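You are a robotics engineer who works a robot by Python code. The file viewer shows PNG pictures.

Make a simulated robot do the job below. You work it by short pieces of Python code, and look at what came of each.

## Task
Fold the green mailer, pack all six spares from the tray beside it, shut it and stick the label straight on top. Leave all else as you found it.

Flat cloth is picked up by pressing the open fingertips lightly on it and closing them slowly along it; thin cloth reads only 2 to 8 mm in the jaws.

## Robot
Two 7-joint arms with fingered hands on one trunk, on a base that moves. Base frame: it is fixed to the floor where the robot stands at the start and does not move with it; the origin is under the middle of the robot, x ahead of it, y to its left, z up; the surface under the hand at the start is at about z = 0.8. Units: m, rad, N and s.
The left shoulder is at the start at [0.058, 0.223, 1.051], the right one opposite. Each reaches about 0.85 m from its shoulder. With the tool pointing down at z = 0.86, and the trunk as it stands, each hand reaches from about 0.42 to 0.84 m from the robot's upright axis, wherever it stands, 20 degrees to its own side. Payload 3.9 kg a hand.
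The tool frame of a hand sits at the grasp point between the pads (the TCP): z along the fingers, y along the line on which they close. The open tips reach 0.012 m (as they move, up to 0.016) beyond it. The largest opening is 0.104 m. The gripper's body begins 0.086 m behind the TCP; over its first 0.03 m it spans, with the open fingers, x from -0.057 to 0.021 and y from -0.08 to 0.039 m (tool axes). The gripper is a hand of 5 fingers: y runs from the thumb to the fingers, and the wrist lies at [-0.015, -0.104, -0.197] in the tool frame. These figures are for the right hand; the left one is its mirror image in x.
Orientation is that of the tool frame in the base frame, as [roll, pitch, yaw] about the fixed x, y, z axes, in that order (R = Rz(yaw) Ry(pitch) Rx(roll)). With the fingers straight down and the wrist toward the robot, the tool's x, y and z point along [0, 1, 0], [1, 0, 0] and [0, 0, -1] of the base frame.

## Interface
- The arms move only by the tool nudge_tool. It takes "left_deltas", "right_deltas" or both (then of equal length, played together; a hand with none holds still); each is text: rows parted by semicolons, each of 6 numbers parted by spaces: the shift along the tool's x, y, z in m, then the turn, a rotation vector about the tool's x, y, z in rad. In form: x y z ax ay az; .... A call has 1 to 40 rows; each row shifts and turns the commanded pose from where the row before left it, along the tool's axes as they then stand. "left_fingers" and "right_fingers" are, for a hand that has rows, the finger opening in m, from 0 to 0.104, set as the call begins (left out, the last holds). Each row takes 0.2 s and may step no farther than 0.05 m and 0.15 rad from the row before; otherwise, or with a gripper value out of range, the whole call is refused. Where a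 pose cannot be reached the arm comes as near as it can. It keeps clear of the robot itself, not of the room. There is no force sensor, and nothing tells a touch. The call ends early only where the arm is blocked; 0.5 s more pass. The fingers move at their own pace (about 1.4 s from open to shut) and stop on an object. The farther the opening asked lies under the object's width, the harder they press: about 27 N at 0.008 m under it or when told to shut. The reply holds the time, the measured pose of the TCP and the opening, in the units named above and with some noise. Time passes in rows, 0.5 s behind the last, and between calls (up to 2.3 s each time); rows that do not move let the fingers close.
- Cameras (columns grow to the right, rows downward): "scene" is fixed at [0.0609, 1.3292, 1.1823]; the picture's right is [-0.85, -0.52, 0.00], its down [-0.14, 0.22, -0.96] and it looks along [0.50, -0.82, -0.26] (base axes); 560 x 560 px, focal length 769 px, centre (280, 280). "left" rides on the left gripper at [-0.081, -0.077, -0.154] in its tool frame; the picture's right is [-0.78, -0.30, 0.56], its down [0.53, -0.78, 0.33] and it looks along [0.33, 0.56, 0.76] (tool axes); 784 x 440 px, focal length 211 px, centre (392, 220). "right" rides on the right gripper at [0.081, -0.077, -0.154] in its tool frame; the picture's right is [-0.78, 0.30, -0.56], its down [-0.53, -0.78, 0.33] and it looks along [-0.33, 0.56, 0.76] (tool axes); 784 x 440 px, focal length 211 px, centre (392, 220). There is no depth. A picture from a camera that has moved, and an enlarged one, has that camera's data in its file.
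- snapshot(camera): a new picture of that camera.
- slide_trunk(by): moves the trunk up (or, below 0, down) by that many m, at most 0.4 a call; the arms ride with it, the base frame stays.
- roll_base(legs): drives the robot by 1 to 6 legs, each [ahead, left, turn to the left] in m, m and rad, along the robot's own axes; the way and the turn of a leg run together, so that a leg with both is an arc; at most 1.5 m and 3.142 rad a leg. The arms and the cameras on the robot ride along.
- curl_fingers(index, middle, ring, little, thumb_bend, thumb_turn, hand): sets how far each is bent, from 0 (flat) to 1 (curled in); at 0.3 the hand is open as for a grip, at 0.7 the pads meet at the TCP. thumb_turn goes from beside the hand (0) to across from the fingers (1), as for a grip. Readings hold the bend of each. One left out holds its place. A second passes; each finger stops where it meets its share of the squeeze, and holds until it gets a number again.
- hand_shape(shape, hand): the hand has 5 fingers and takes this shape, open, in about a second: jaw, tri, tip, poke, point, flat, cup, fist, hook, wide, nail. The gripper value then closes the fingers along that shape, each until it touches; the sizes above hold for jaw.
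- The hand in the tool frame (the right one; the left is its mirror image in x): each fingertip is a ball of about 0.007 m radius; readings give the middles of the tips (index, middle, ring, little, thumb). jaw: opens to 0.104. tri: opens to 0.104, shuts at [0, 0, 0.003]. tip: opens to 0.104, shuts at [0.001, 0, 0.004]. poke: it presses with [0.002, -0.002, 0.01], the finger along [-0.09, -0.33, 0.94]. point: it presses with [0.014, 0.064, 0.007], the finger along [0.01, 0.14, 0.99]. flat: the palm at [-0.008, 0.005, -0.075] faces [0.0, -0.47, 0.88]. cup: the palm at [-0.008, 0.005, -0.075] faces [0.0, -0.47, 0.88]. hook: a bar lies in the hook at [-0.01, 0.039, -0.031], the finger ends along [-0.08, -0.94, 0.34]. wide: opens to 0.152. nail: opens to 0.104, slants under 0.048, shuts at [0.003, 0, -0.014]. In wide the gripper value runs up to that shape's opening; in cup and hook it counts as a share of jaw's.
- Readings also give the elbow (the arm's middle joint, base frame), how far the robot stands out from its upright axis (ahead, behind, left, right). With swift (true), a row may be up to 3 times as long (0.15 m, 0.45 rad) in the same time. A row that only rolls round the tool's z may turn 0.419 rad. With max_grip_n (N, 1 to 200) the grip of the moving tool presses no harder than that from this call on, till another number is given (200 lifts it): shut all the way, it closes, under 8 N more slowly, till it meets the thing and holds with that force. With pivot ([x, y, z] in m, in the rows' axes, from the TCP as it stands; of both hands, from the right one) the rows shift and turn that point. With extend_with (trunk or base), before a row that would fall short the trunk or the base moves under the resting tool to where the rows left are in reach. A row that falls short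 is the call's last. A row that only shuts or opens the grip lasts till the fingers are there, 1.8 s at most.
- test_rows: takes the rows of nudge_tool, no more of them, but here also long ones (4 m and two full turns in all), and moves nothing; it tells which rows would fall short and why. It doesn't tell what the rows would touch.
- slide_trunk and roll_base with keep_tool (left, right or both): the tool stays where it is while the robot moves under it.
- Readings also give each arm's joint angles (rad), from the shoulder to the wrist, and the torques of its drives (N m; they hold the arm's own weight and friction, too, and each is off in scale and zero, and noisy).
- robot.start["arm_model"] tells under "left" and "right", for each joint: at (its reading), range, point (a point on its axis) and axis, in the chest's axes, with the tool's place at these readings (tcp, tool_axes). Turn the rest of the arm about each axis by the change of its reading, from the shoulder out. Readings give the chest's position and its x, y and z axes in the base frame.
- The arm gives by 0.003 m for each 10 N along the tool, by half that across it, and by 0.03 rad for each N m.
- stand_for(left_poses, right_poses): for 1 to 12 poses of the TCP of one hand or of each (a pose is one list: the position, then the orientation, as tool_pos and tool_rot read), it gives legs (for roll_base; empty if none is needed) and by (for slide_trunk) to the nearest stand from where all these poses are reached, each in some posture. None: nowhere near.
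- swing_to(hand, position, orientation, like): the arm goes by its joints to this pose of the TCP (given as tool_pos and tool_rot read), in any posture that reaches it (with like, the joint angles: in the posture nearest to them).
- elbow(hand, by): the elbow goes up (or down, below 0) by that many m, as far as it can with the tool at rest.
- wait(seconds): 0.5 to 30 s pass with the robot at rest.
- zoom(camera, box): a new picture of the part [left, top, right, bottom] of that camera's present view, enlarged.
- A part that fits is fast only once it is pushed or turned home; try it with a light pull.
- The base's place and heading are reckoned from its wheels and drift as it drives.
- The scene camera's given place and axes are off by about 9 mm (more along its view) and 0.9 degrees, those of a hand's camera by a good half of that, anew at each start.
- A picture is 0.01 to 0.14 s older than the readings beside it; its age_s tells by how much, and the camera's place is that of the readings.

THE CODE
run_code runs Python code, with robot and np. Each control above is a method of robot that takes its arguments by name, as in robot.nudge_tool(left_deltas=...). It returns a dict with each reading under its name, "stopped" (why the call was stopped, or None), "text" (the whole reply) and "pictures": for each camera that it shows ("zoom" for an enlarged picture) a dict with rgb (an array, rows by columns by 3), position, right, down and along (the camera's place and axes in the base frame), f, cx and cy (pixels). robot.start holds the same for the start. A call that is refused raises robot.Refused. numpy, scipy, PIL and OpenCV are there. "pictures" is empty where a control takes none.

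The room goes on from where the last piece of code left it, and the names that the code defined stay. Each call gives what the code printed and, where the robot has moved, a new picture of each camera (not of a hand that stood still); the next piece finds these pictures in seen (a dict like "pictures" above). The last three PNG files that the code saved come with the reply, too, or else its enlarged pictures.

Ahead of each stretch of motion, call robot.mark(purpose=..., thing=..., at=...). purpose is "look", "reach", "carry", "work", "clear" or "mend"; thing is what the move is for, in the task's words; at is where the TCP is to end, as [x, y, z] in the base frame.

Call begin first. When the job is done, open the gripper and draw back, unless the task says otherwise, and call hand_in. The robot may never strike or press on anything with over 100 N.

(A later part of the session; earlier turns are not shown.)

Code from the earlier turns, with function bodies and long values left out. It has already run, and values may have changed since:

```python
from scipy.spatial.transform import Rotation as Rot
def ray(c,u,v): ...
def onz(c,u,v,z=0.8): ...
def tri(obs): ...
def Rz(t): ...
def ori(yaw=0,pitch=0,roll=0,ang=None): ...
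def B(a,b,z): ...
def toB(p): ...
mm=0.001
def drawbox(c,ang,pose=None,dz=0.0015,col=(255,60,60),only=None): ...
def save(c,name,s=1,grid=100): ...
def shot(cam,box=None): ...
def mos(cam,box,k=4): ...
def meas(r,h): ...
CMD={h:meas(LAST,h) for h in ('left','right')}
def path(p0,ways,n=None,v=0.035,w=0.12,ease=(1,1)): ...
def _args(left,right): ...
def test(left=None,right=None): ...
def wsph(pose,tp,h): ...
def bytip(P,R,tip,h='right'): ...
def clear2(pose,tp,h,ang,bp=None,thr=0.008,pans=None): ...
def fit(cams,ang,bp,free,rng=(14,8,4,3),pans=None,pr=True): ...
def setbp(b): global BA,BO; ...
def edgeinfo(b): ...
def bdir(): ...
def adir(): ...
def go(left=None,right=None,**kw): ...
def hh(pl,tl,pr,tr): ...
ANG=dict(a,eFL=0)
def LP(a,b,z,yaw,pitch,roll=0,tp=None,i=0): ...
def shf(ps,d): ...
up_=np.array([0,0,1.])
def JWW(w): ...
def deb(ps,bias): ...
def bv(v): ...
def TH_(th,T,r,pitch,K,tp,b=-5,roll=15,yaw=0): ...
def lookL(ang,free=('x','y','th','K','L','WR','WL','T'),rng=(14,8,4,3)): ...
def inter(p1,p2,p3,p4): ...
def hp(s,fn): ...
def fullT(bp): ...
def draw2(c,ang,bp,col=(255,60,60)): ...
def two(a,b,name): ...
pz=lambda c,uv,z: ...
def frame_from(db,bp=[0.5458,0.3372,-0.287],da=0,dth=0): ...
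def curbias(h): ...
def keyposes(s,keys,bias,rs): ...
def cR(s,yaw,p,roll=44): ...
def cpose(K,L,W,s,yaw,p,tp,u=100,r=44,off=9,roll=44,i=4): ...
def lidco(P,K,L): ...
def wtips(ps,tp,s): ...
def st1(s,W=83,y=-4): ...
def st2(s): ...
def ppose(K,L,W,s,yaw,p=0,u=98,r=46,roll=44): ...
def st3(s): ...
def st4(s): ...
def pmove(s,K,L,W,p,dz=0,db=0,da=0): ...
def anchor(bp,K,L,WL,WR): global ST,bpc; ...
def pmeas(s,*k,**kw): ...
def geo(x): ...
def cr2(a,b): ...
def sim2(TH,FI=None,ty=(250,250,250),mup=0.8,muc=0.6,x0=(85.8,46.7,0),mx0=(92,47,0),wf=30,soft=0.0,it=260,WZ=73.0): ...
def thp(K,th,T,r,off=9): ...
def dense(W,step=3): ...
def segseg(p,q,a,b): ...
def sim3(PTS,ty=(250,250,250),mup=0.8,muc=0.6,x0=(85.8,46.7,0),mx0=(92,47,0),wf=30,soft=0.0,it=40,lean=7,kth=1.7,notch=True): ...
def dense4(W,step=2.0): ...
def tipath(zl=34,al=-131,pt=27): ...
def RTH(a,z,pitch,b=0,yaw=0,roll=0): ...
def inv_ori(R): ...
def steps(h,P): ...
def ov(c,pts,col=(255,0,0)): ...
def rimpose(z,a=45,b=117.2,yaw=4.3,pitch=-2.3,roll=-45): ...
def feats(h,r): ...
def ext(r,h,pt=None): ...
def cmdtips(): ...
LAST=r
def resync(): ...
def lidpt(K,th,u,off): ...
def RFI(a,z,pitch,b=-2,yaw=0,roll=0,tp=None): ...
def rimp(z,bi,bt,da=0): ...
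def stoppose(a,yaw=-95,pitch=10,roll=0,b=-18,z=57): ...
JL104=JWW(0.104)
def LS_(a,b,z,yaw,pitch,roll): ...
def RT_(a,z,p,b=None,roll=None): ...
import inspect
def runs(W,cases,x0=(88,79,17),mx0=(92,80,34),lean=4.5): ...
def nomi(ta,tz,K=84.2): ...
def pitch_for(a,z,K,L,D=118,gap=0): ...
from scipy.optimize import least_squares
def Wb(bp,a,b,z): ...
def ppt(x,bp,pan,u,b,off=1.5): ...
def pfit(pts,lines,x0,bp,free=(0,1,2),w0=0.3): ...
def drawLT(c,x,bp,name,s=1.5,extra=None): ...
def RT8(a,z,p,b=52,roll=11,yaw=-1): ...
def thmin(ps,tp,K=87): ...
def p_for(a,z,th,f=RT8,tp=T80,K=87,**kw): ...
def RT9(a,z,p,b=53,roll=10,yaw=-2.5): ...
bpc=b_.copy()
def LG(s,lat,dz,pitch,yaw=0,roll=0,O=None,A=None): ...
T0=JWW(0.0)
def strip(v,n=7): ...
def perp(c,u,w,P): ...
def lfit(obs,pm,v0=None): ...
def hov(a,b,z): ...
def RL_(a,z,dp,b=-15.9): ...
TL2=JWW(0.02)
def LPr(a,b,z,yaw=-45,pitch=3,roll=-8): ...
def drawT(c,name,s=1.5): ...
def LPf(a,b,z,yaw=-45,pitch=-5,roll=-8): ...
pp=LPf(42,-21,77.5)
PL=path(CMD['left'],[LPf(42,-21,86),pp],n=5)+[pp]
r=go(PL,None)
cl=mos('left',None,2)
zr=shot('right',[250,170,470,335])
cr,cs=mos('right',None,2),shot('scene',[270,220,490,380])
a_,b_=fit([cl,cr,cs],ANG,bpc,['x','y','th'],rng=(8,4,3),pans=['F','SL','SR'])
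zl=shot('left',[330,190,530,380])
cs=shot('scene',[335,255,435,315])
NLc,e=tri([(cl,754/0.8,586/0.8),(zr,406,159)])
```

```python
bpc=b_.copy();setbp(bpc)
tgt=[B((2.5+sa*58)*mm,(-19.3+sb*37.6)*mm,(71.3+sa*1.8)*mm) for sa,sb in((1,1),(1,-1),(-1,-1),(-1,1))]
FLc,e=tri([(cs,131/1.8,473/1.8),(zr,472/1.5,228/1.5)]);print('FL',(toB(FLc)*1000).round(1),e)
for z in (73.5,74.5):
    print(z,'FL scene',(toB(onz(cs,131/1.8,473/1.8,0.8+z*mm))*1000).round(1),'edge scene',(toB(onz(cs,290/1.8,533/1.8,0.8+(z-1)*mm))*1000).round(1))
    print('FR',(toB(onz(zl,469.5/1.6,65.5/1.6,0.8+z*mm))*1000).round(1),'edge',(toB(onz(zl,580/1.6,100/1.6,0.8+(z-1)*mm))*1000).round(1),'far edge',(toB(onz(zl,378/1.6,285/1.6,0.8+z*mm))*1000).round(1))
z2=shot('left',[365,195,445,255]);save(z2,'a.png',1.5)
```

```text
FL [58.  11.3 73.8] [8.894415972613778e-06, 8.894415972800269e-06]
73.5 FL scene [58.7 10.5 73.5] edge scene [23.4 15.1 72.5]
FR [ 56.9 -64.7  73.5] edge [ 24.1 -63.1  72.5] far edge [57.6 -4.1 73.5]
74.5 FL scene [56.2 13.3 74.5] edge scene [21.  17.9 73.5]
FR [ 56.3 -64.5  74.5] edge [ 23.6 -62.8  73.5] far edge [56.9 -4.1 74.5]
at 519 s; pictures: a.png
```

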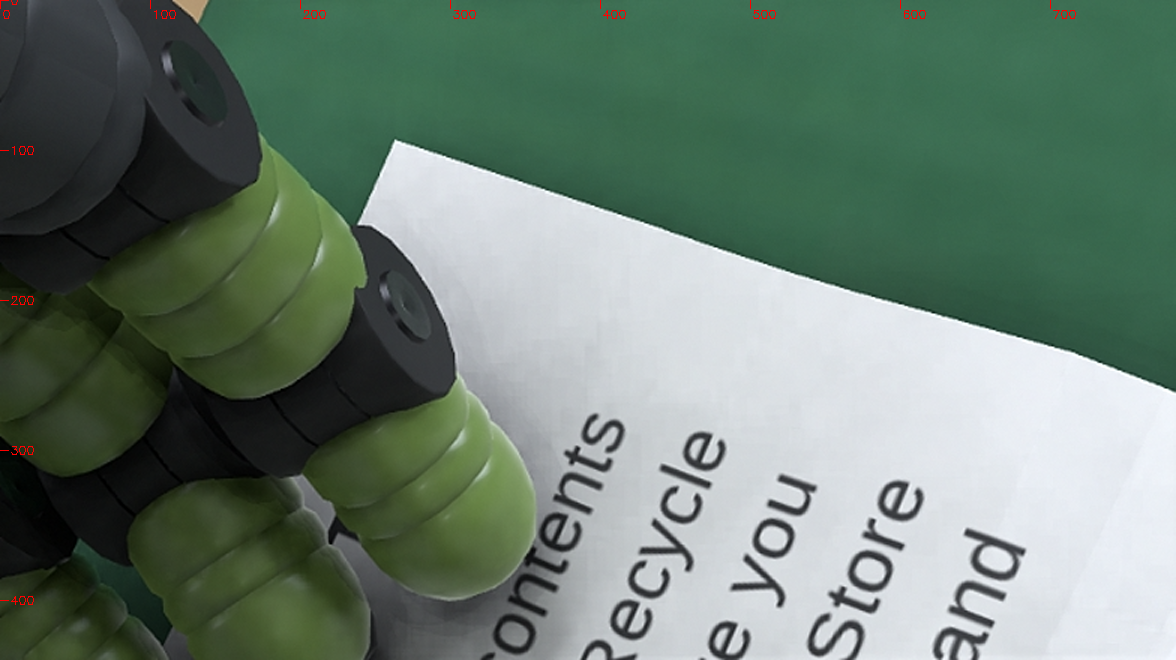

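```python
pl=shf(CMD['left'],up_*0.013)
r=go(path(CMD['left'],[pl],n=3),None)
print(ext(r,'left'),ext(r,'right'))
zl=shot('left',[330,190,530,380]);drawT(zl,'a.png',1.6);cs=shot('scene',[335,255,435,315]);drawT(cs,'b.png',1.8)
```

```text
t 519.6 stopped None
left B [ 23.1 -17.8  95.6] err mm [ 0.7 -0.9 -0.5] rot [-0.003  0.008 -0.   ] w 0.0184 q [ 1.39  0.12 -1.28  1.05  1.42 -1.13 -0.1 ] el [0.33 0.64 1.07]
   bend [0.62, 0.62, 0.63, 0.62, 0.63, 1.0] tipsB [[30.3, -34.1, 90.8], [42.4, -21.7, 89.0], [54.4, -10.1, 90.6], [68.7, -1.2, 99.3], [10.2, -5.0, 94.5]]
right B [-47.4 -18.5  96.6] err mm [-1.4 -1.6  0.1] rot [ 0.005 -0.    -0.012] w 0.0 q [ 0.68  0.26 -1.35  1.81 -1.04 -1.71  1.38] el [0.17 0.11 0.89]
   bend [0.71, 0.71, 0.73, 0.72, 0.7, 1.0] tipsB [[-41.7, -13.1, 97.4], [-45.0, -29.8, 98.5], [-55.1, -44.7, 98.5], [-62.4, -58.3, 106.8], [-49.1, -19.0, 89.9]]
EXTRA ["left joints allow a turn about the tool's z of: [0.524, -1.92]"]
(array([-0.6, -0. ,  1. ]), array([-1.  ,  0.39,  0.73, -0.33, -0.13,  0.02,  0.01])) (array([-1. ,  0. ,  1.3]), array([-0.18,  0.81, -0.38, -0.21,  0.31, -0.01,  0.11]))
at 520 s; pictures: scene, left, a.png, b.png
```

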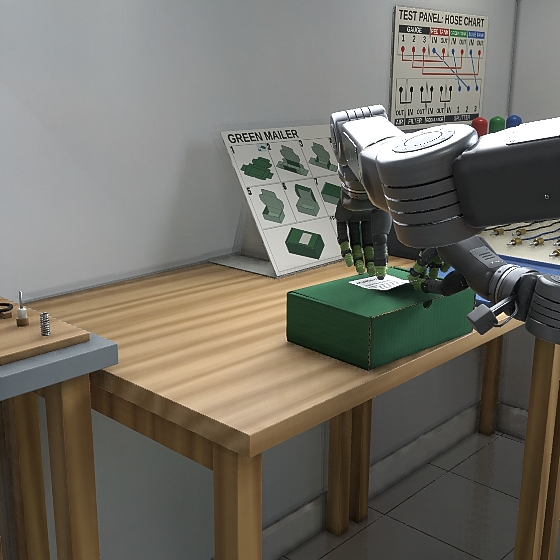

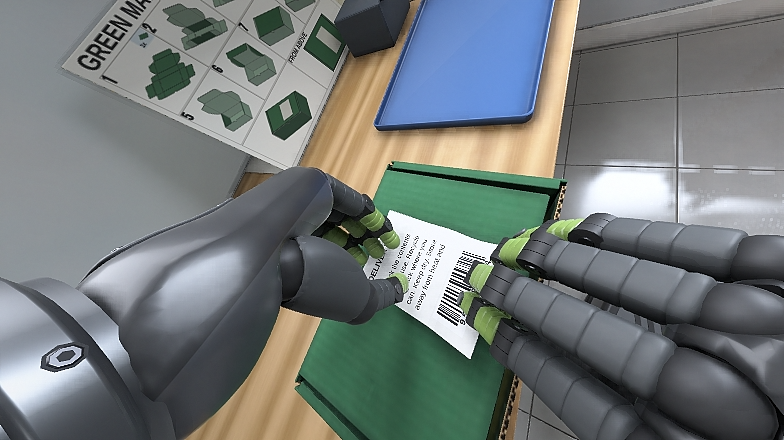

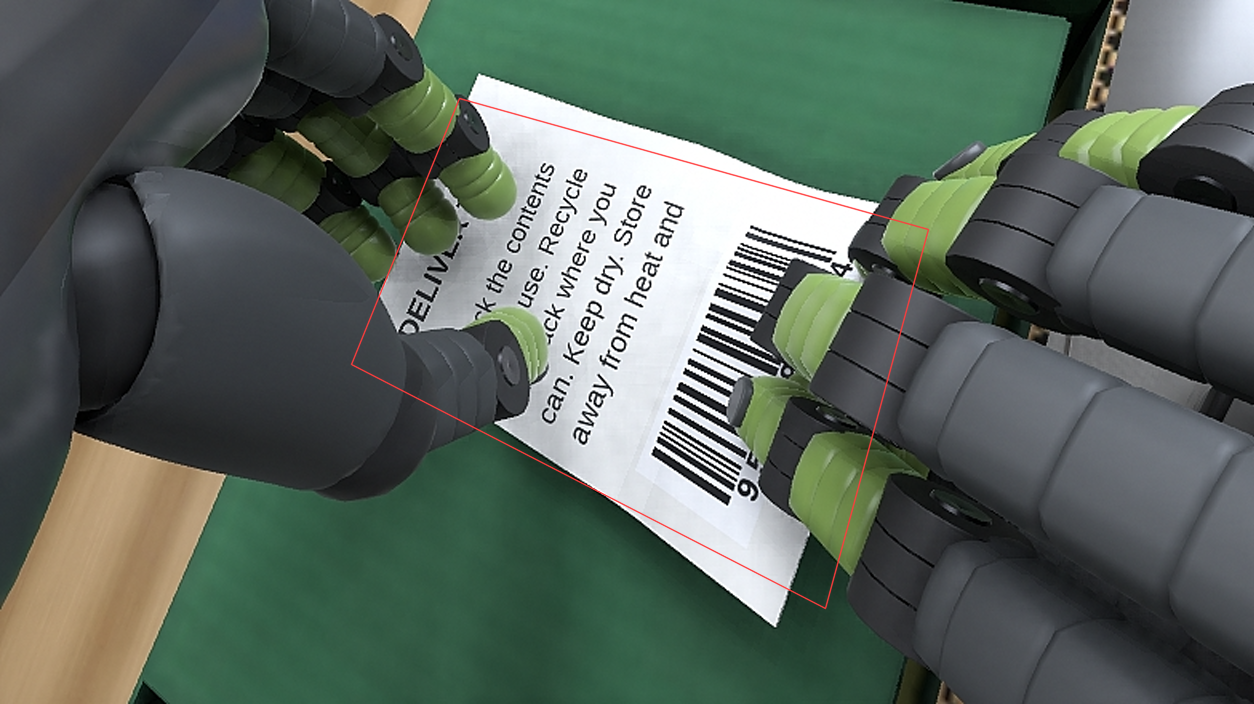

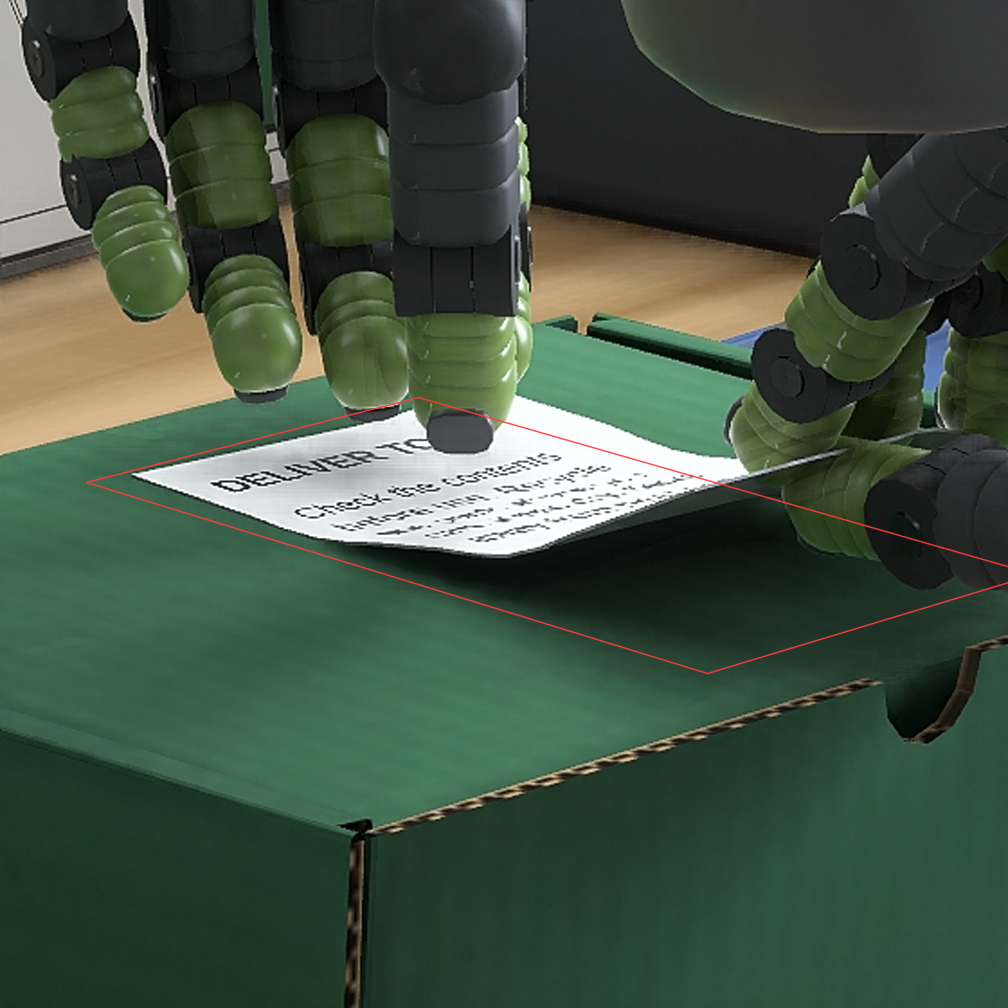

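```python
c=CMD['right']
r1=shf(c,-adir()*0.012+up_*0.004);r2=shf(c,-adir()*0.040+up_*0.012-bdir()*0.006)
r3=(B(-0.105,-0.085,0.150),ori(-3,52,-3));r4=(B(-0.100,-0.185,0.200),ori(0,42,0))
PR=path(c,[r1,r2],n=4,ease=(1,0))+path(r2,[r3,r4],n=7,ease=(0,1))
m0=LPf(1,-25,90,pitch=-3);m1=LPf(1,-25,76.3,pitch=-3)
PL=[CMD['left']]*3+path(CMD['left'],[LPf(12,-24,92,pitch=-4),m0],n=3,ease=(1,0))+path(m0,[m1],n=3)+[m1]*2
print(len(PL),len(PR))
for pl,pr in zip(PL,PR): print(hh(pl,TL2,pr,JWW(0.01)),clear2(pr,JWW(0.01),'right',ANG,bp=bpc))
t_=test(PL,PR)
```

```text
11 11
thumb2-index3 32 ['F:thumb2+ 4.0']
thumb2-index3 41 []
thumb2-index3 53 []
thumb2-index3 52 []
camera-middle1 60 []
camera-palm 48 []
camera-palm 52 []
camera-palm 68 []
camera-palm 93 []
camera-palm 115 []
camera-camera 124 []
right hand would fall short: row 9, 10, 11 (row 9: joint 4 at its end (1 is at the shoulder); short by 0.02 m and 0.035 rad; the last pose is in reach with the trunk moved by 0.1 m; with extend_with the robot looks for a place from which the rows are in reach)
left fingertips at the last pose, as now bent (base frame): [[0.494, 0.302, 0.877], [0.508, 0.31, 0.875], [0.524, 0.319, 0.876], [0.54, 0.324, 0.886], [0.482, 0.335, 0.879]]
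right fingertips at the last pose, as now bent (base frame): [[0.375, 0.187, 1.0], [0.37, 0.171, 1.001], [0.359, 0.157, 1.002], [0.351, 0.144, 1.012], [0.365, 0.185, 0.995]]
at 520 s; pictures: scene
```

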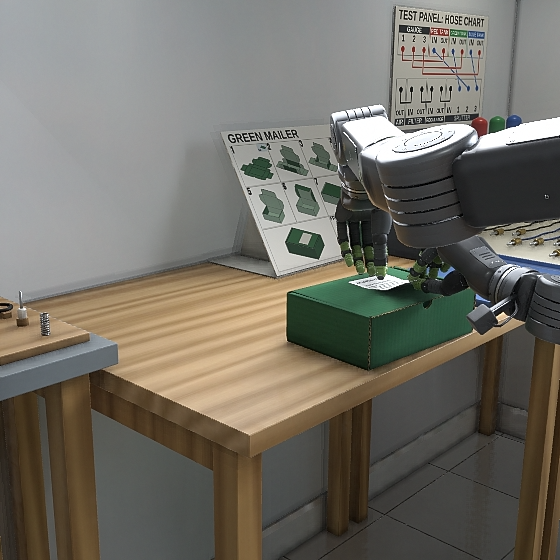

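```python
r3=(B(-0.090,-0.095,0.140),ori(-3,54,-3));r4=(B(-0.035,-0.225,0.170),ori(0,46,0))
PR=path(c,[r1,r2],n=4,ease=(1,0))+path(r2,[r3,r4],n=7,ease=(0,1))
for pl,pr in zip(PL,PR): print(hh(pl,TL2,pr,JWW(0.01)),clear2(pr,JWW(0.01),'right',ANG,bp=bpc,thr=0.015))
t_=test(PL,PR)
if t_['text'].startswith('every'):
    robot.mark(purpose='work',thing="let go of the label and press its middle onto the lid",at=[float(x) for x in m1[0]])
    r=go(PL,PR,right_fingers=0.009)
    print(ext(r,'left'))
    zl=shot('left',[300,150,560,400]);drawT(zl,'a.png',1.6);cs=shot('scene',[335,255,435,315]);drawT(cs,'b.png',1.8)
```

```text
thumb2-index3 32 ['F:thumb2+ 4.0', 'L:thumb3- 8.6', 'T:thumb2- 10.0']
thumb2-index3 41 ['F:thumb3- 8.6', 'L:thumb3- 12.2', 'T:thumb3- 13.8']
thumb2-index3 53 ['F:thumb3+ 12.4']
thumb2-index3 52 []
thumb2-index3 63 []
camera-palm 59 []
camera-palm 72 []
camera-palm 97 []
camera-camera 99 []
camera-camera 104 []
camera-camera 108 []
every row is in reach
left fingertips at the last pose, as now bent (base frame): [[0.494, 0.302, 0.877], [0.508, 0.31, 0.875], [0.524, 0.319, 0.876], [0.54, 0.324, 0.886], [0.482, 0.335, 0.879]]
right fingertips at the last pose, as now bent (base frame): [[0.427, 0.132, 0.97], [0.422, 0.116, 0.971], [0.411, 0.102, 0.972], [0.403, 0.089, 0.981], [0.417, 0.129, 0.965]]
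t 523.0 stopped None
left B [-14.9 -22.5  86.9] err mm [ 3.3 -2.2  5.6] rot [-0.012  0.008 -0.001] w 0.0184 q [ 1.34  0.25 -1.32  1.32  1.35 -1.06  0.06] el [0.32 0.68 1.06]
   bend [0.62, 0.64, 0.62, 0.62, 0.63, 1.0] tipsB [[-7.5, -38.9, 82.8], [3.5, -26.2, 81.7], [17.2, -16.6, 83.1], [30.5, -5.5, 91.5], [-27.8, -9.7, 85.0]]
right B [ -33.4 -222.7  172.2] err mm [1.6 2.3 2.2] rot [ 0.007 -0.005 -0.004] w 0.0084 q [ 0.52  1.03 -0.82  2.43 -0.36 -1.38  1.35] el [ 0.06 -0.09  0.99]
   bend [0.69, 0.69, 0.71, 0.7, 0.65, 1.0] tipsB [[-24.4, -216.4, 175.7], [-25.1, -233.1, 175.5], [-32.6, -250.0, 176.2], [-36.2, -264.2, 186.7], [-40.8, -221.5, 161.0]]
EXTRA ["left joints allow a turn about the tool's z of: [1.047, -2.269]", "right joints allow a turn about the tool's z of: [1.745, -5.411]"]
(array([ 0.1,  0.7, 10.9]), array([-6.15,  0.23, -3.15, -2.04, -0.21, -1.06,  0.01]))
at 523 s; pictures: scene, right, left, a.png, b.png
```

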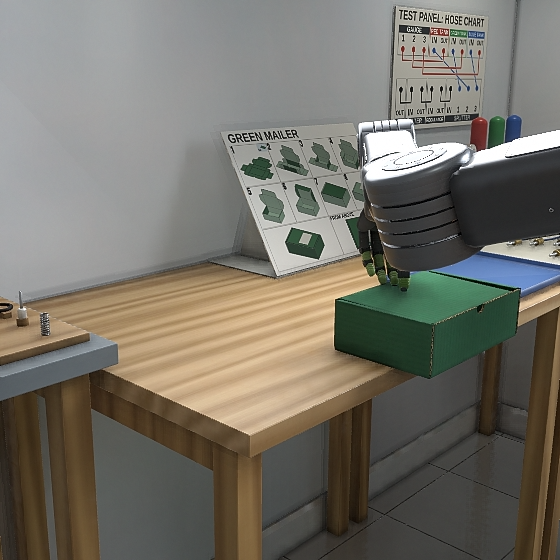

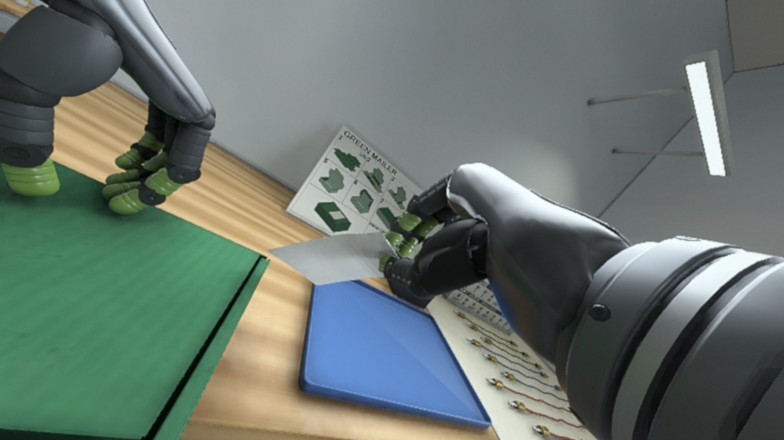

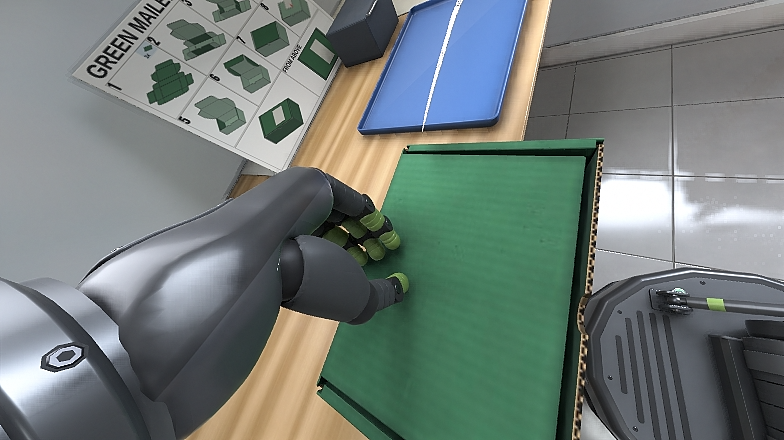

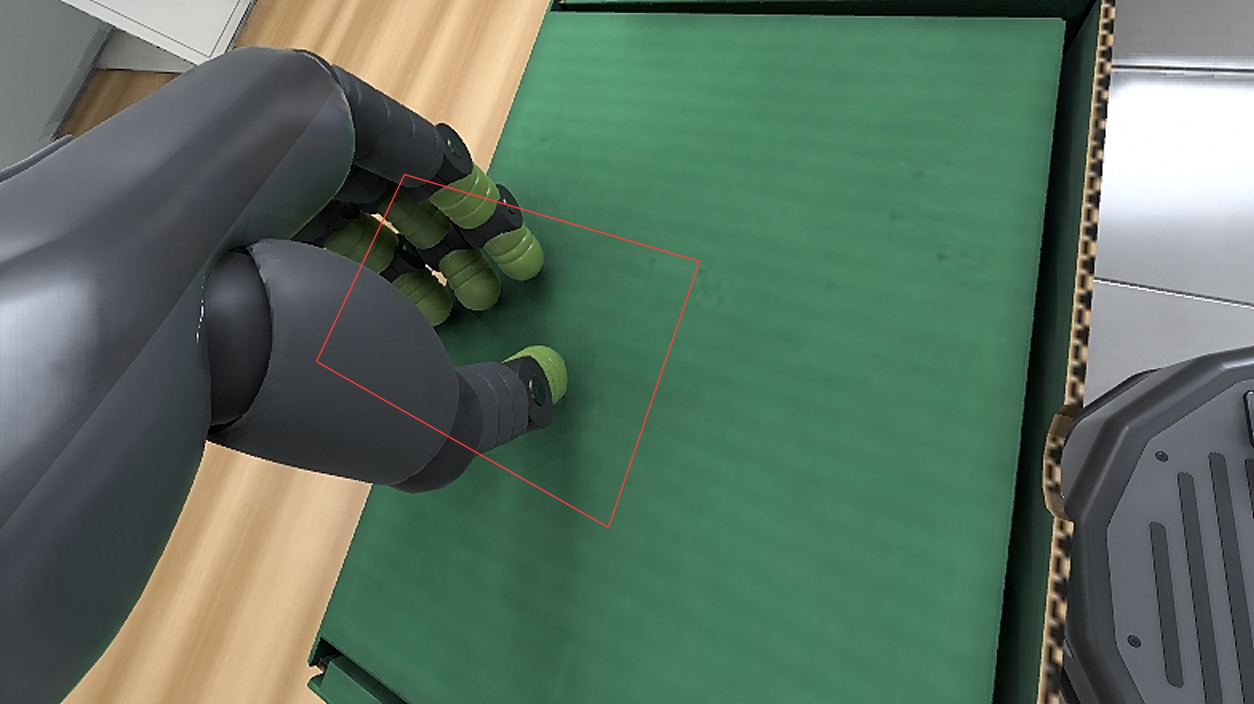

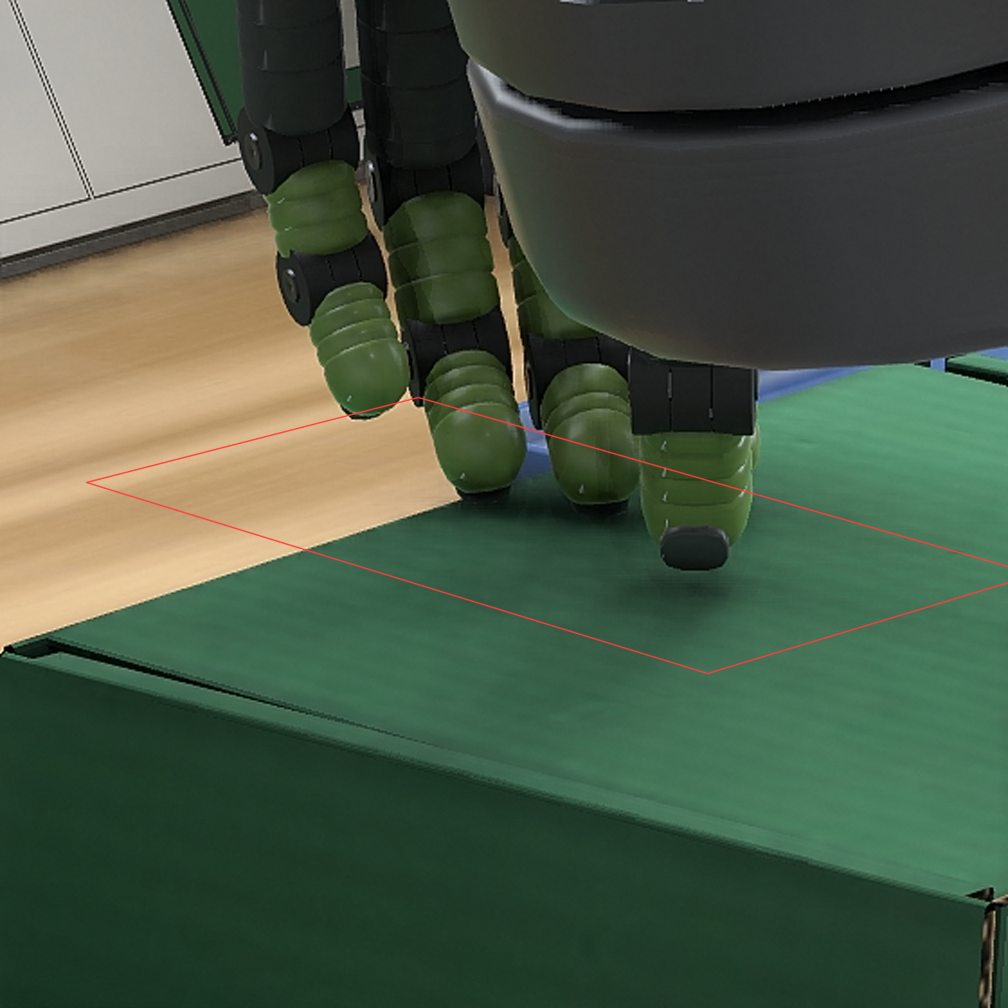

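```python
cl,cr,cs=mos('left',None,2),mos('right',None,2),shot('scene',[310,230,540,400])
def fromtop(c,uv,z): return onz(c,uv[0],uv[1],0.8+z*mm)
p1=fromtop(cl,(2*604,2*139),74);p2=fromtop(cl,(2*405,2*145),74);p3=fromtop(cl,(2*317,2*391),74)
ad=(p2-p1);th=np.arctan2(ad[1],ad[0]);cen=(p1+p3)/2;print(cen,th)
a_,b_=fit([cl,cr,cs],ANG,np.r_[cen[:2],th],['x','y','th'],rng=(14,8,4,3),pans=['F','SL','SR','K'])
print(toB(np.r_[b_[:2],0.8])*1000,np.degrees(b_[2]-bpc[2]));edgeinfo(b_)
save(drawbox(cs,ANG,b_),'b.png',1.8)
zr=shot('right',[350,200,450,300]);save(zr,'a.png',1.6)
zl=shot('left',[380,0,520,140]);save(zl,'c.png',1.4)
print(LAST['right_fingertips'],LAST['right_bend'])
```

```text
[0.4471 0.3193 0.874 ] -0.19292958768888088
fit {'x': 0.4459, 'y': 0.3185, 'th': -0.1931} n 384 inl 242 med 0.77
[-61.428  -32.8509   0.    ] 4.177896658683195
centre depth 30.2 lateral -388.0 turn vs table -154.3
[[0.0062, 0.0088, 0.0039], [-0.0105, 0.0081, 0.0036], [-0.0274, 0.0033, -0.0021], [-0.0417, 0.0082, -0.0119], [0.0012, -0.0132, 0.0025]] [0.69, 0.69, 0.71, 0.7, 0.65, 1.0]
at 523 s; pictures: b.png, a.png, c.png
```

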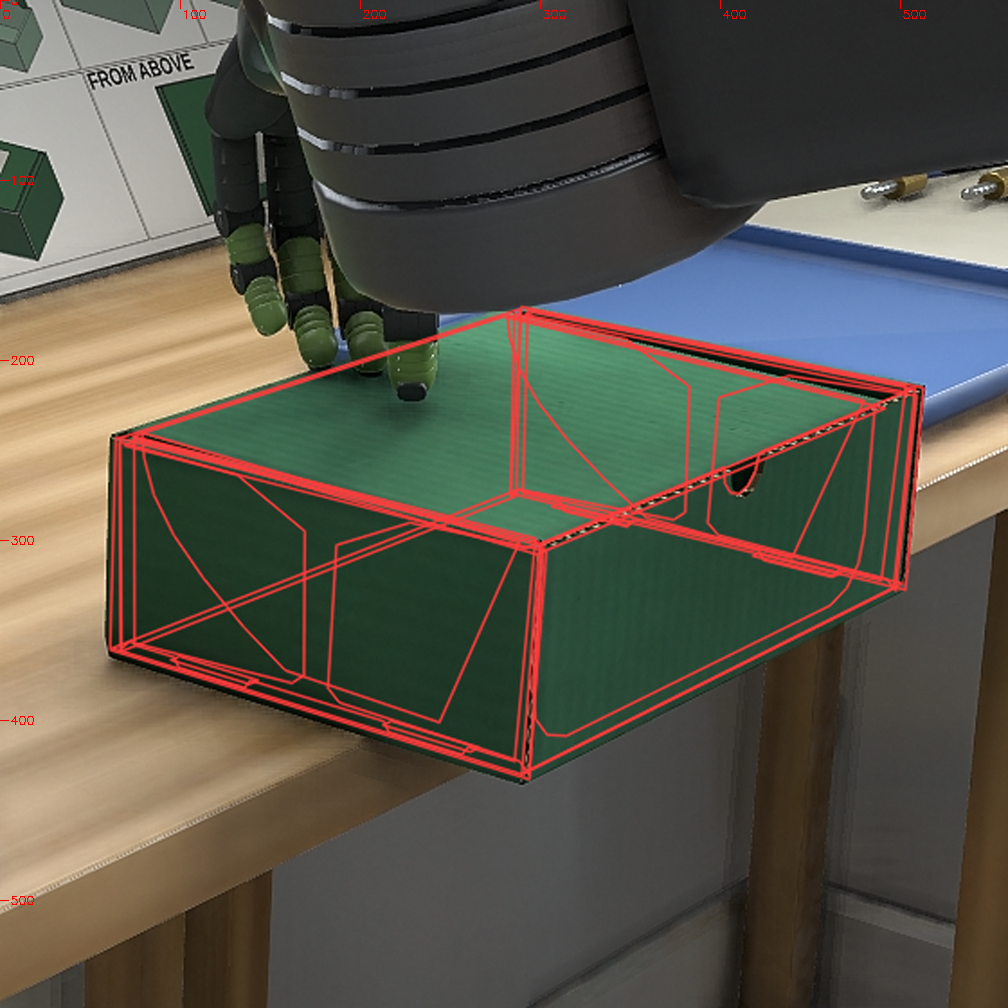

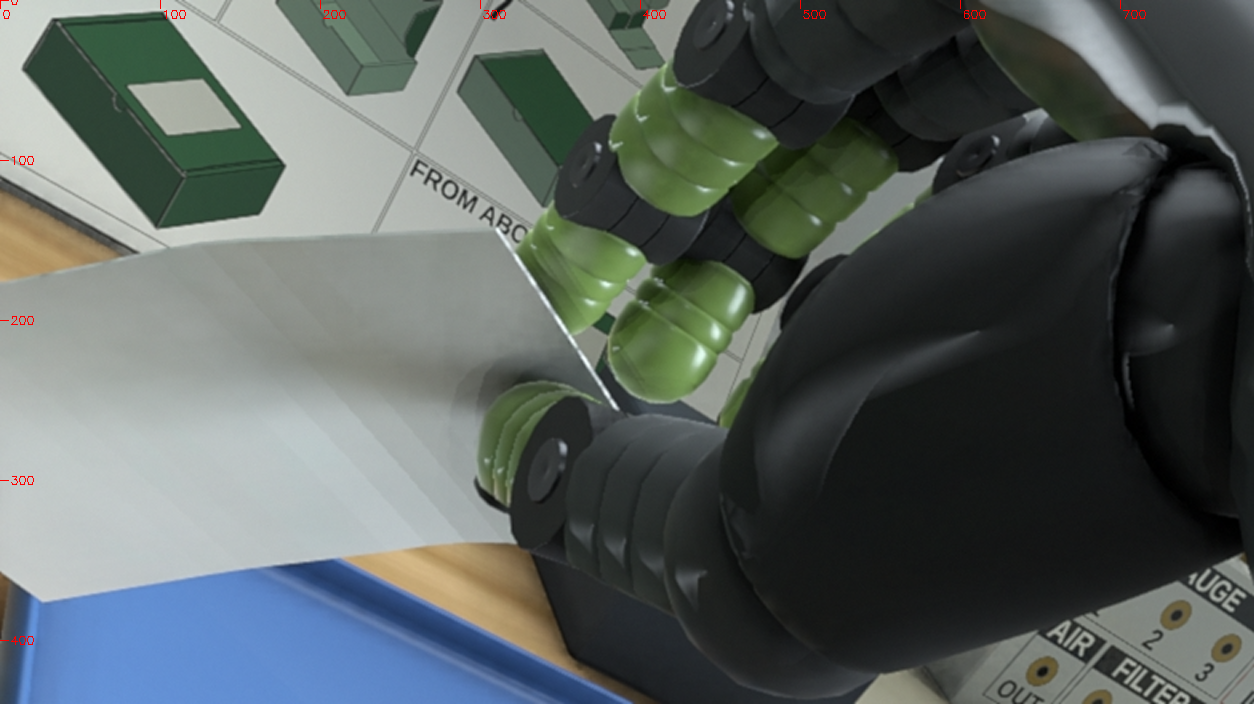

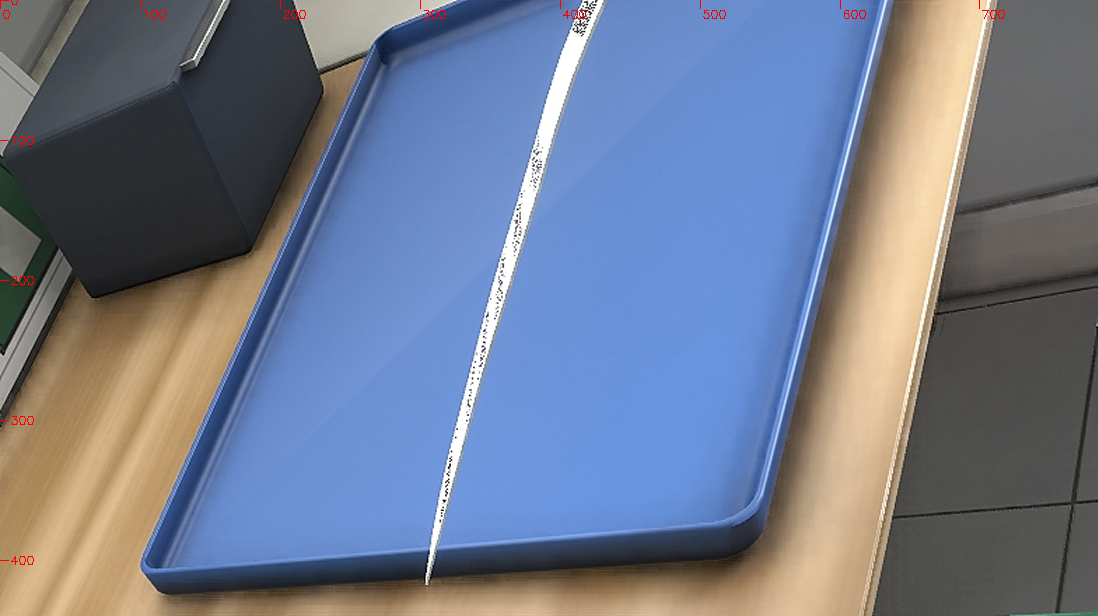

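```python
bold=bpc.copy();bpc=b_.copy();setbp(bpc)
zr2=shot('right',[260,200,440,310]);save(zr2,'a.png',1.6)
cs2=shot('scene',[400,120,560,280]);save(cs2,'b.png',1.5)
```

```text
at 523 s; pictures: a.png, b.png
```

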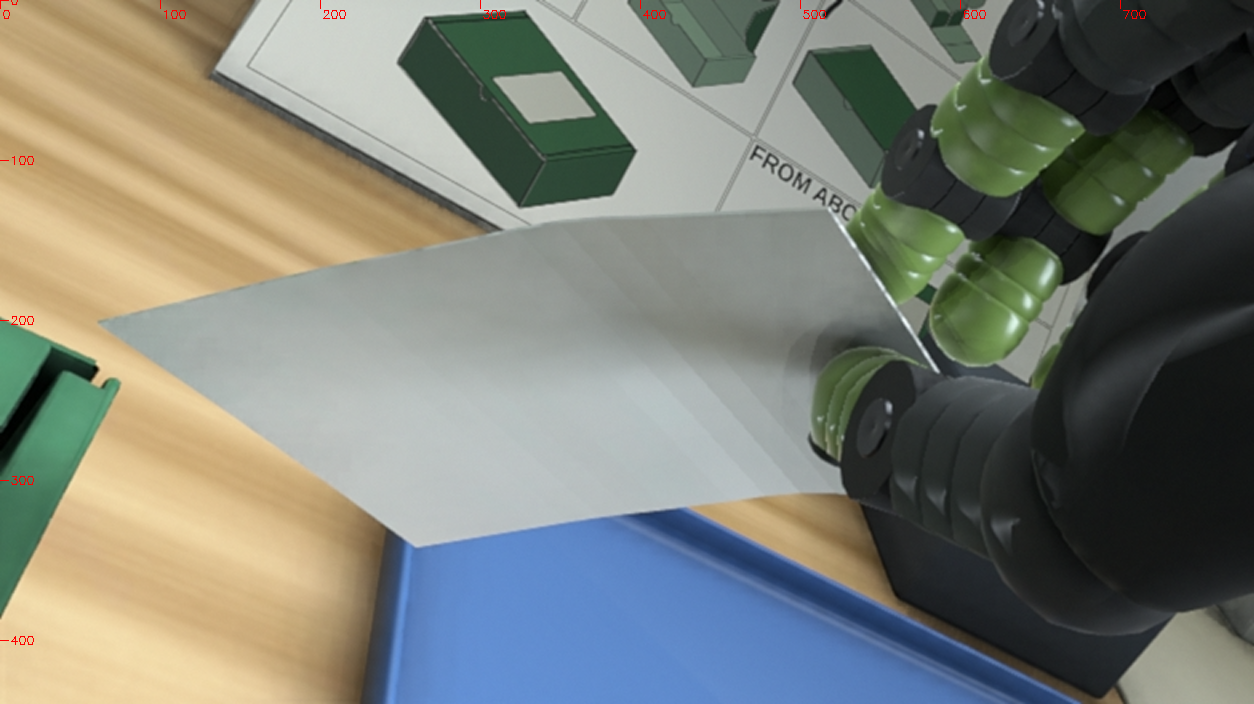

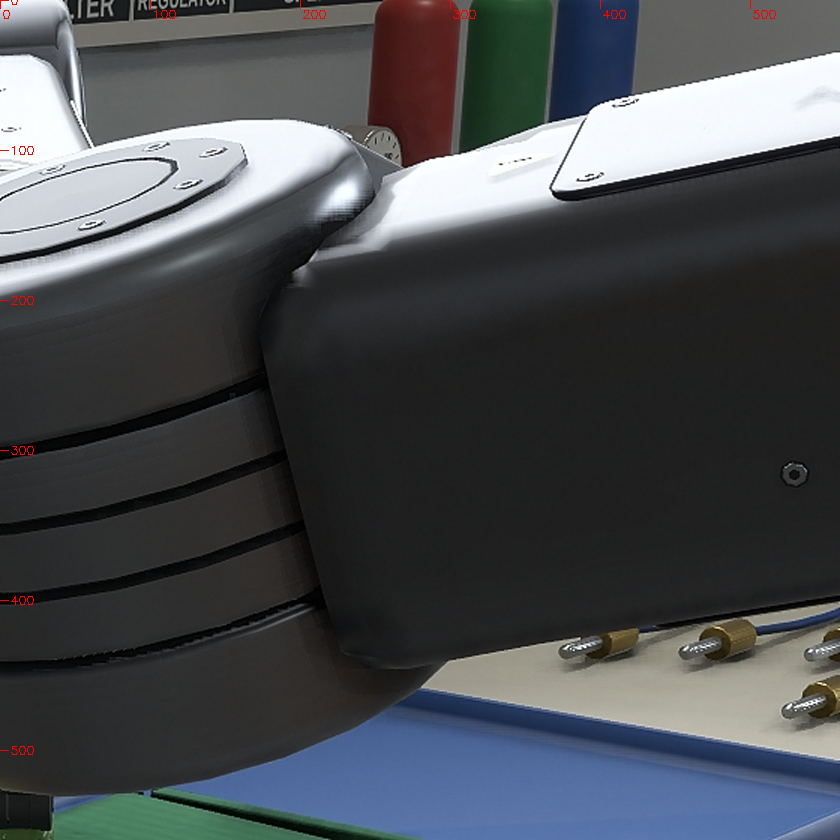

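```python
pm=meas(LAST,'right');SEG=115/3
def chain(v):
    o=v[:3];R=Rot.from_rotvec(v[3:6]).as_matrix()@np.array([[0,1,0],[0,0,1],[1,0,0.]]);P=[o];Rs=[R]
    for k,t in((v[6],v[8]),(v[7],0),(0,0)):
        o=o+SEG*R[:,0];P.append(o);R=R@Rot.from_euler('YX',[k,t]).as_matrix();Rs.append(R)
    return np.array(P),Rs
def cpts(v):
    P,Rs=chain(v);D={}
    for nm,i,j in(('N',0,0),('A',1,0),('B',2,1),('F',3,2)):
        D[nm+'L']=P[i]+38*Rs[j][:,1];D[nm+'R']=P[i]-38*Rs[j][:,1]
    D['A2L']=P[1]+38*Rs[1][:,1];D['A2R']=P[1]-38*Rs[1][:,1]
    return D
def cfit(obs,lines,pm,v0):
    W_=lambda q:pm[0]+pm[1]@q*mm
    def res(v):
        D=cpts(v);o=[perp(c,u,w,W_(D[k])) for c,u,w,k in obs];e=[]
        for c,u,w,k1,k2 in lines:
            A,Bq=W_(D[k1]),W_(D[k2]);d=ray(c,u,w);d=np.array(d[1] if isinstance(d,tuple) else d);n=np.cross(d,Bq-A);n/=np.linalg.norm(n);e.append((A-c['position'])@n*1000)
        return np.r_[np.concatenate(o),e,2*(v[6]-0.25),4*(v[7]-0.05),3*v[8]]
    s=least_squares(res,v0);print(s.x[:3].round(1),np.degrees(s.x[3:]).round(1),s.fun.round(1));return s.x
obs=[(zr2,61,201,'FL'),(zr2,260,342,'FR'),(zr2,518,130,'NL'),(zl,305.5,418,'FL')]
lines=[(zr2,586,232,'NL','NR'),(zr2,420,133,'NL','AL'),(zr2,300,146,'A2L','FL'),(zr2,400,319,'A2R','FR'),(zr2,525,308,'NR','AR'),(zl,400,90,'A2L','FL'),(zl,385,75,'A2R','FR')]
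vC=cfit(obs,lines,pm,np.array([0,-5,-3,0,0.6,0,0.3,0.05,0]))
P_,Rs=chain(vC);tp=np.array(LAST['right_fingertips'])*1000
print('balls in near piece (s,lat,n):',((tp-P_[0])@Rs[0]).round(1))
for k,q in cpts(vC).items(): print(k,(toB(pm[0]+pm[1]@q*mm)*1000).round(1))
```

```text
[-5.9 -8.2  0.1] [ 2.1 33.1  1.1  6.  20.1 -1.3] [ 0.2 -1.   0.6  0.2 -0.4  0.5 -0.6 -1.   0.4 -0.   1.8 -1.9  0.4  0.6  0.   0.3  0.3  0.6 -1.  -0.3  1.2 -0.1]
balls in near piece (s,lat,n): [[  9.3   8.6  17. ]
 [ -0.1  -5.2  16.4]
 [-13.9 -16.4  11.5]
 [-30.1 -22.9  16.2]
 [  6.    4.5  -5. ]]
NL [  -3.5 -164.   181.4]
NR [  19.8 -229.8  151.2]
AL [  20.1 -144.9  158. ]
AR [  43.4 -210.7  127.8]
BL [  40.  -125.7  131.4]
BR [  64.6 -191.5  102.4]
FL [  49.  -107.9   98.7]
FR [  73.7 -173.6   69.6]
A2L [  19.4 -144.9  157.4]
A2R [  44.1 -210.7  128.4]
at 523 s; pictures: none, as the robot has not moved
```

```python
RN0=Rs[0].copy();PN0=P_[0].copy()*mm
def hand_for(bp,a,b,z,slope,head=0,tilt=0):
    Rl=Rz(bp[2]+np.radians(head))@Rot.from_euler('y',slope,degrees=True).as_matrix()@Rot.from_euler('x',tilt,degrees=True).as_matrix()
    R=Rl@RN0.T;return (Wb(bp,a,b,z)-R@PN0,R)
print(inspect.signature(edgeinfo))
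for cen,hd in[((0.520,0.305),-11),((0.520,0.305),0),((0.530,0.305),10),((0.515,0.27),-5)]:
    bp=np.r_[cen,np.radians(hd)];edgeinfo(bp)
    W_=[hand_for(bp,-40,-120,170,22),hand_for(bp,-36,-19,146,22),hand_for(bp,-50,-19,97,38)]
    t_=robot.test_rows(**_args(None,path(CMD['right'],W_,v=0.045,w=0.14)));print(cen,hd,t_['text'].split('\n')[0][:330])
```

```text
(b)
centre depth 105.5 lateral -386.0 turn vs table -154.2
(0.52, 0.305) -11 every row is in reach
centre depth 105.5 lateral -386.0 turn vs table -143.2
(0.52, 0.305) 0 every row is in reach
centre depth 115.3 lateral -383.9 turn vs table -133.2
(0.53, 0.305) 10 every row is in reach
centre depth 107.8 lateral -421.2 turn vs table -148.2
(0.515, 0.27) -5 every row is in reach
at 523 s; pictures: scene
```

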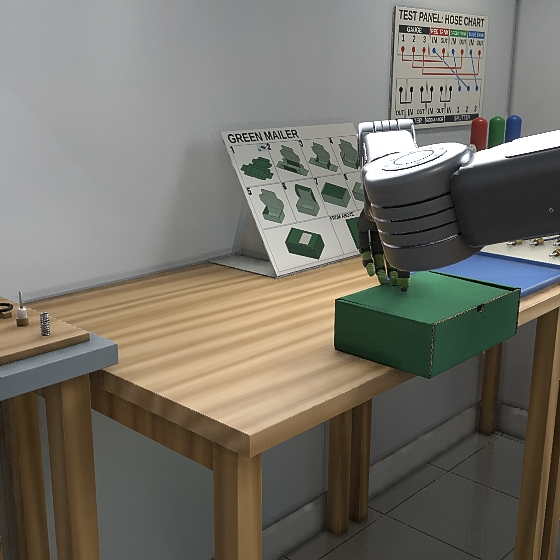

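```python
TR=np.array(LAST['right_fingertips'])
def LT(a,b,z,yaw,pitch,roll): return LP(a,b,z,yaw,pitch,roll,tp=JL104,i=4)
print((toB(CMD['left'][0])*1000).round(1),inv_ori(CMD['left'][1]),(toB(CMD['right'][0])*1000).round(1))
for yaw,pitch,roll in[(-45,20,-8),(-35,20,-15),(-55,20,-10),(-45,20,-20)]:
    ps=LT(-98,-6,54,yaw,pitch,roll);pe=LT(-12,-6,54,yaw,pitch,roll)
    print(yaw,pitch,roll,hh(ps,JL104,CMD['right'],TR),hh(pe,JL104,CMD['right'],TR),clear2(LT(-86,-6,54,yaw,pitch,roll),JL104,'left',ANG,bp=bpc),(np.array([toB(x) for x in wtips(ps,JL104,1)])*1000).round(0).tolist())
```

```text
[44.   9.4 81.3] [-49.1779  -3.      -8.    ] [  12.4 -193.6  170. ]
Traceback (most recent call last):
  File "code419", line 6, in <module>
    print(yaw,pitch,roll,hh(ps,JL104,CMD['right'],TR),hh(pe,JL104,CMD['right'],TR),clear2(LT(-86,-6,54,yaw,pitch,roll),JL104,'left',ANG,bp=bpc),(np.array([toB(x) for x in wtips(ps,JL104,1)])*1000).round(0).tolist())
                         ~~^^^^^^^^^^^^^^^^^^^^^^^^^^
  File "code55", line 15, in hh
    p,r1,l=wsph(pl,tl,'left');q_,r2,m=wsph(pr,tr,'right');D=np.linalg.norm(p[:,None]-q_[None],axis=-1)-r1[:,None]-r2[None];i,j=np.unravel_index(D.argmin(),D.shape);return '%s-%s %.0f'%(l[i],m[j],D[i,j]*1000)
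                                      ~~~~^^^^^^^^^^^^^^^
  File "code23", line 46, in wsph
    s,l=handspheres(tp,h);return s[:,:3]@pose[1].T+pose[0],s[:,3],l
        ~~~~~~~~~~~^^^^^^
  File "code23", line 31, in handspheres
    J=chain(MCP[i],tp[i],LNK[i],1)
TypeError: chain() takes 1 positional argument but 4 were given
at 523 s; pictures: none, as the robot has not moved
```

```python
import linecache,types
lchain=chain
src=''.join(linecache.getlines('code23'));i=src.index('def chain');j=src.index('_HC={}')
LTh=LT;exec(src[i:j]);LT=np.array([0.0365,0.034,0.0225]);TA=-0.2071403995019341
def lchain(v):
    o=v[:3];R=Rot.from_rotvec(v[3:6]).as_matrix()@np.array([[0,1,0],[0,0,1],[1,0,0.]]);P=[o];Rs=[R]
    for k,t in((v[6],v[8]),(v[7],0),(0,0)):
        o=o+SEG*R[:,0];P.append(o);R=R@Rot.from_euler('YX',[k,t]).as_matrix();Rs.append(R)
    return np.array(P),Rs
def cpts(v):
    P,Rs=lchain(v);D={}
    for nm,i,j in(('N',0,0),('A',1,0),('B',2,1),('F',3,2)):
        D[nm+'L']=P[i]+38*Rs[j][:,1];D[nm+'R']=P[i]-38*Rs[j][:,1]
    D['A2L']=P[1]+38*Rs[1][:,1];D['A2R']=P[1]-38*Rs[1][:,1]
    return D
import dis
def gl(co):
    s={x.argval for x in dis.get_instructions(co) if x.opname=='LOAD_GLOBAL'}
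    for k in co.co_consts:
        if isinstance(k,types.CodeType): s|=gl(k)
    return s
def assigned(nm):
    import ast
    try: t=ast.parse(''.join(linecache.getlines(nm)))
    except Exception: return set()
    s=set()
    def walk(n):
        for ch in ast.iter_child_nodes(n):
            if isinstance(ch,ast.FunctionDef): s.add(ch.name);continue
            if isinstance(ch,(ast.ListComp,ast.GeneratorExp,ast.Lambda)): continue
            if isinstance(ch,ast.Name) and isinstance(ch.ctx,ast.Store): s.add(ch.id)
            walk(ch)
    walk(t);return s
new=set().union(*[assigned('code%d'%k) for k in range(352,421)])
for k,f in list(globals().items()):
    if isinstance(f,types.FunctionType) and f.__code__.co_filename.startswith('code') and int(f.__code__.co_filename[4:])<352:
        x=gl(f.__code__)&new
        if x: print(k,x)
edgeinfo(bpc)
```

```text
f {'cs', 'cr', 'cl'}
handspheres {'chain', 'LT'}
holdpose {'Rh'}
pullposes {'bpc'}
edgeinfo {'TA'}
look {'cs', 'cr', 'cl'}
show {'cs', 'cr', 'cl'}
earpt {'ppt'}
palmpose {'ppt'}
holdR {'ppt'}
T2 {'c1', 'c2'}
boxpose {'TA'}
topick {'bpc'}
toplace {'bpc'}
lookL {'bpc'}
hp {'bpc'}
keyposes {'bpc'}
st1 {'tp'}
st2 {'tp'}
st3 {'tp'}
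st4 {'tp'}
anchor {'bpc'}
centre depth 30.2 lateral -388.0 turn vs table 0.8
at 523 s; pictures: none, as the robot has not moved
```

```python
def LTh(a,b,z,yaw,pitch,roll): return LP(a,b,z,yaw,pitch,roll,tp=JL104,i=4)
for yaw,pitch,roll in[(-45,20,-8),(-35,20,-15),(-55,20,-10),(-45,20,-20),(-35,16,-25)]:
    ps=LTh(-98,-6,54,yaw,pitch,roll);pe=LTh(-12,-6,54,yaw,pitch,roll)
    print(yaw,pitch,roll,hh(ps,JL104,CMD['right'],TR),hh(pe,JL104,CMD['right'],TR),clear2(LTh(-86,-6,54,yaw,pitch,roll),JL104,'left',ANG,bp=bpc),(np.array([toB(x) for x in wtips(ps,JL104,1)])*1000).round(0).tolist())
```

```text
-45 20 -8 camera-camera 56 camera-camera 56 ['F:thumb3- -0.8', 'L:thumb3- 7.9', 'T:thumb3- 6.3'] [[-24.0, -88.0, 94.0], [-11.0, -77.0, 90.0], [2.0, -65.0, 92.0], [8.0, -47.0, 107.0], [-98.0, -6.0, 54.0]]
-35 20 -15 camera-camera 53 camera-camera 61 ['F:thumb3- -1.1', 'L:thumb2- 7.5', 'T:thumb3- 6.0'] [[-11.0, -74.0, 94.0], [0.0, -62.0, 89.0], [11.0, -48.0, 89.0], [16.0, -28.0, 102.0], [-98.0, -6.0, 54.0]]
-55 20 -10 camera-camera 74 camera-camera 80 ['F:thumb3- -1.4', 'L:thumb2- 6.8', 'T:thumb3- 5.4'] [[-39.0, -99.0, 94.0], [-24.0, -92.0, 90.0], [-10.0, -82.0, 91.0], [-0.0, -65.0, 106.0], [-98.0, -6.0, 54.0]]
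-45 20 -20 camera-camera 78 camera-camera 93 ['F:thumb3- -2.2', 'L:thumb2- 4.7', 'T:thumb3- 4.1'] [[-24.0, -88.0, 95.0], [-11.0, -79.0, 88.0], [2.0, -68.0, 87.0], [12.0, -48.0, 98.0], [-98.0, -6.0, 54.0]]
-35 16 -25 camera-camera 69 camera-camera 93 ['F:thumb3- -2.5', 'L:ring3- -3.1', 'T:thumb2- 3.2'] [[-9.0, -75.0, 87.0], [2.0, -64.0, 80.0], [13.0, -51.0, 76.0], [21.0, -31.0, 87.0], [-98.0, -6.0, 54.0]]
at 523 s; pictures: none, as the robot has not moved
```

```python
T90=JWW(0.09)
def LT9(a,b,z,yaw=-35,pitch=23,roll=-12): return LP(a,b,z,yaw,pitch,roll,tp=T90,i=4)
LabW=np.array([pm[0]+pm[1]@q*mm for q in cpts(vC).values()])
c=CMD['left'];u1=shf(c,up_*0.028-adir()*0.004)
ways=[u1,LT9(-55,10,104,-41,12,-10),LT9(-100,-3,88,-36,20,-12),LT9(-100,-6,58),LT9(-90,-6,54)]
PA1=path(c,ways,v=0.028,w=0.1,ease=(1,0));PA2=path(ways[-1],[LT9(-11,-6,54)],n=8,ease=(1,1));print(len(PA1))
for k,p in enumerate(PA1+PA2):
    tp_k=JWW(min(0.09,0.02+0.015*(k+1)));S,rad,l=wsph(p,tp_k,'left')
    print(k,(toB(wtips(p,tp_k,1)[4])*1000).round(0),hh(p,tp_k,CMD['right'],TR),round(((np.linalg.norm(S[:,None]-LabW[None],axis=-1)-rad[:,None]).min())*1000),clear2(p,tp_k,'left',ANG,bp=bpc) if k<len(PA1) else '')
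t_=test(PA1+PA2,None)
```

```text
8
0 [26. 29. 95.] camera-camera 111 81 []
1 [ 16.  33. 109.] camera-camera 112 78 []
2 [ -4.  27. 110.] camera-camera 96 68 []
3 [-31.  17. 108.] camera-camera 75 55 []
4 [-58.   9. 103.] camera-camera 61 56 []
5 [-91.   0.  95.] camera-camera 58 72 []
6 [-100.   -4.   77.] camera-camera 59 77 []
7 [-90.  -6.  54.] camera-camera 57 66 ['F:thumb3- 3.3']
8 [-84.  -6.  54.] camera-camera 55 63 
9 [-74.  -6.  54.] camera-camera 52 57 
10 [-62.  -6.  54.] camera-camera 50 48 
11 [-49.  -6.  54.] camera-camera 49 41 
12 [-37.  -6.  54.] camera-camera 50 37 
13 [-25.  -6.  54.] camera-camera 52 35 
14 [-15.  -6.  54.] camera-camera 54 36 
15 [-11.  -6.  54.] camera-camera 55 38 
every row is in reach
left fingertips at the last pose, as now bent (base frame): [[0.475, 0.264, 0.88], [0.487, 0.276, 0.877], [0.5, 0.286, 0.878], [0.512, 0.3, 0.886], [0.457, 0.292, 0.866]]
at 523 s; pictures: scene
```

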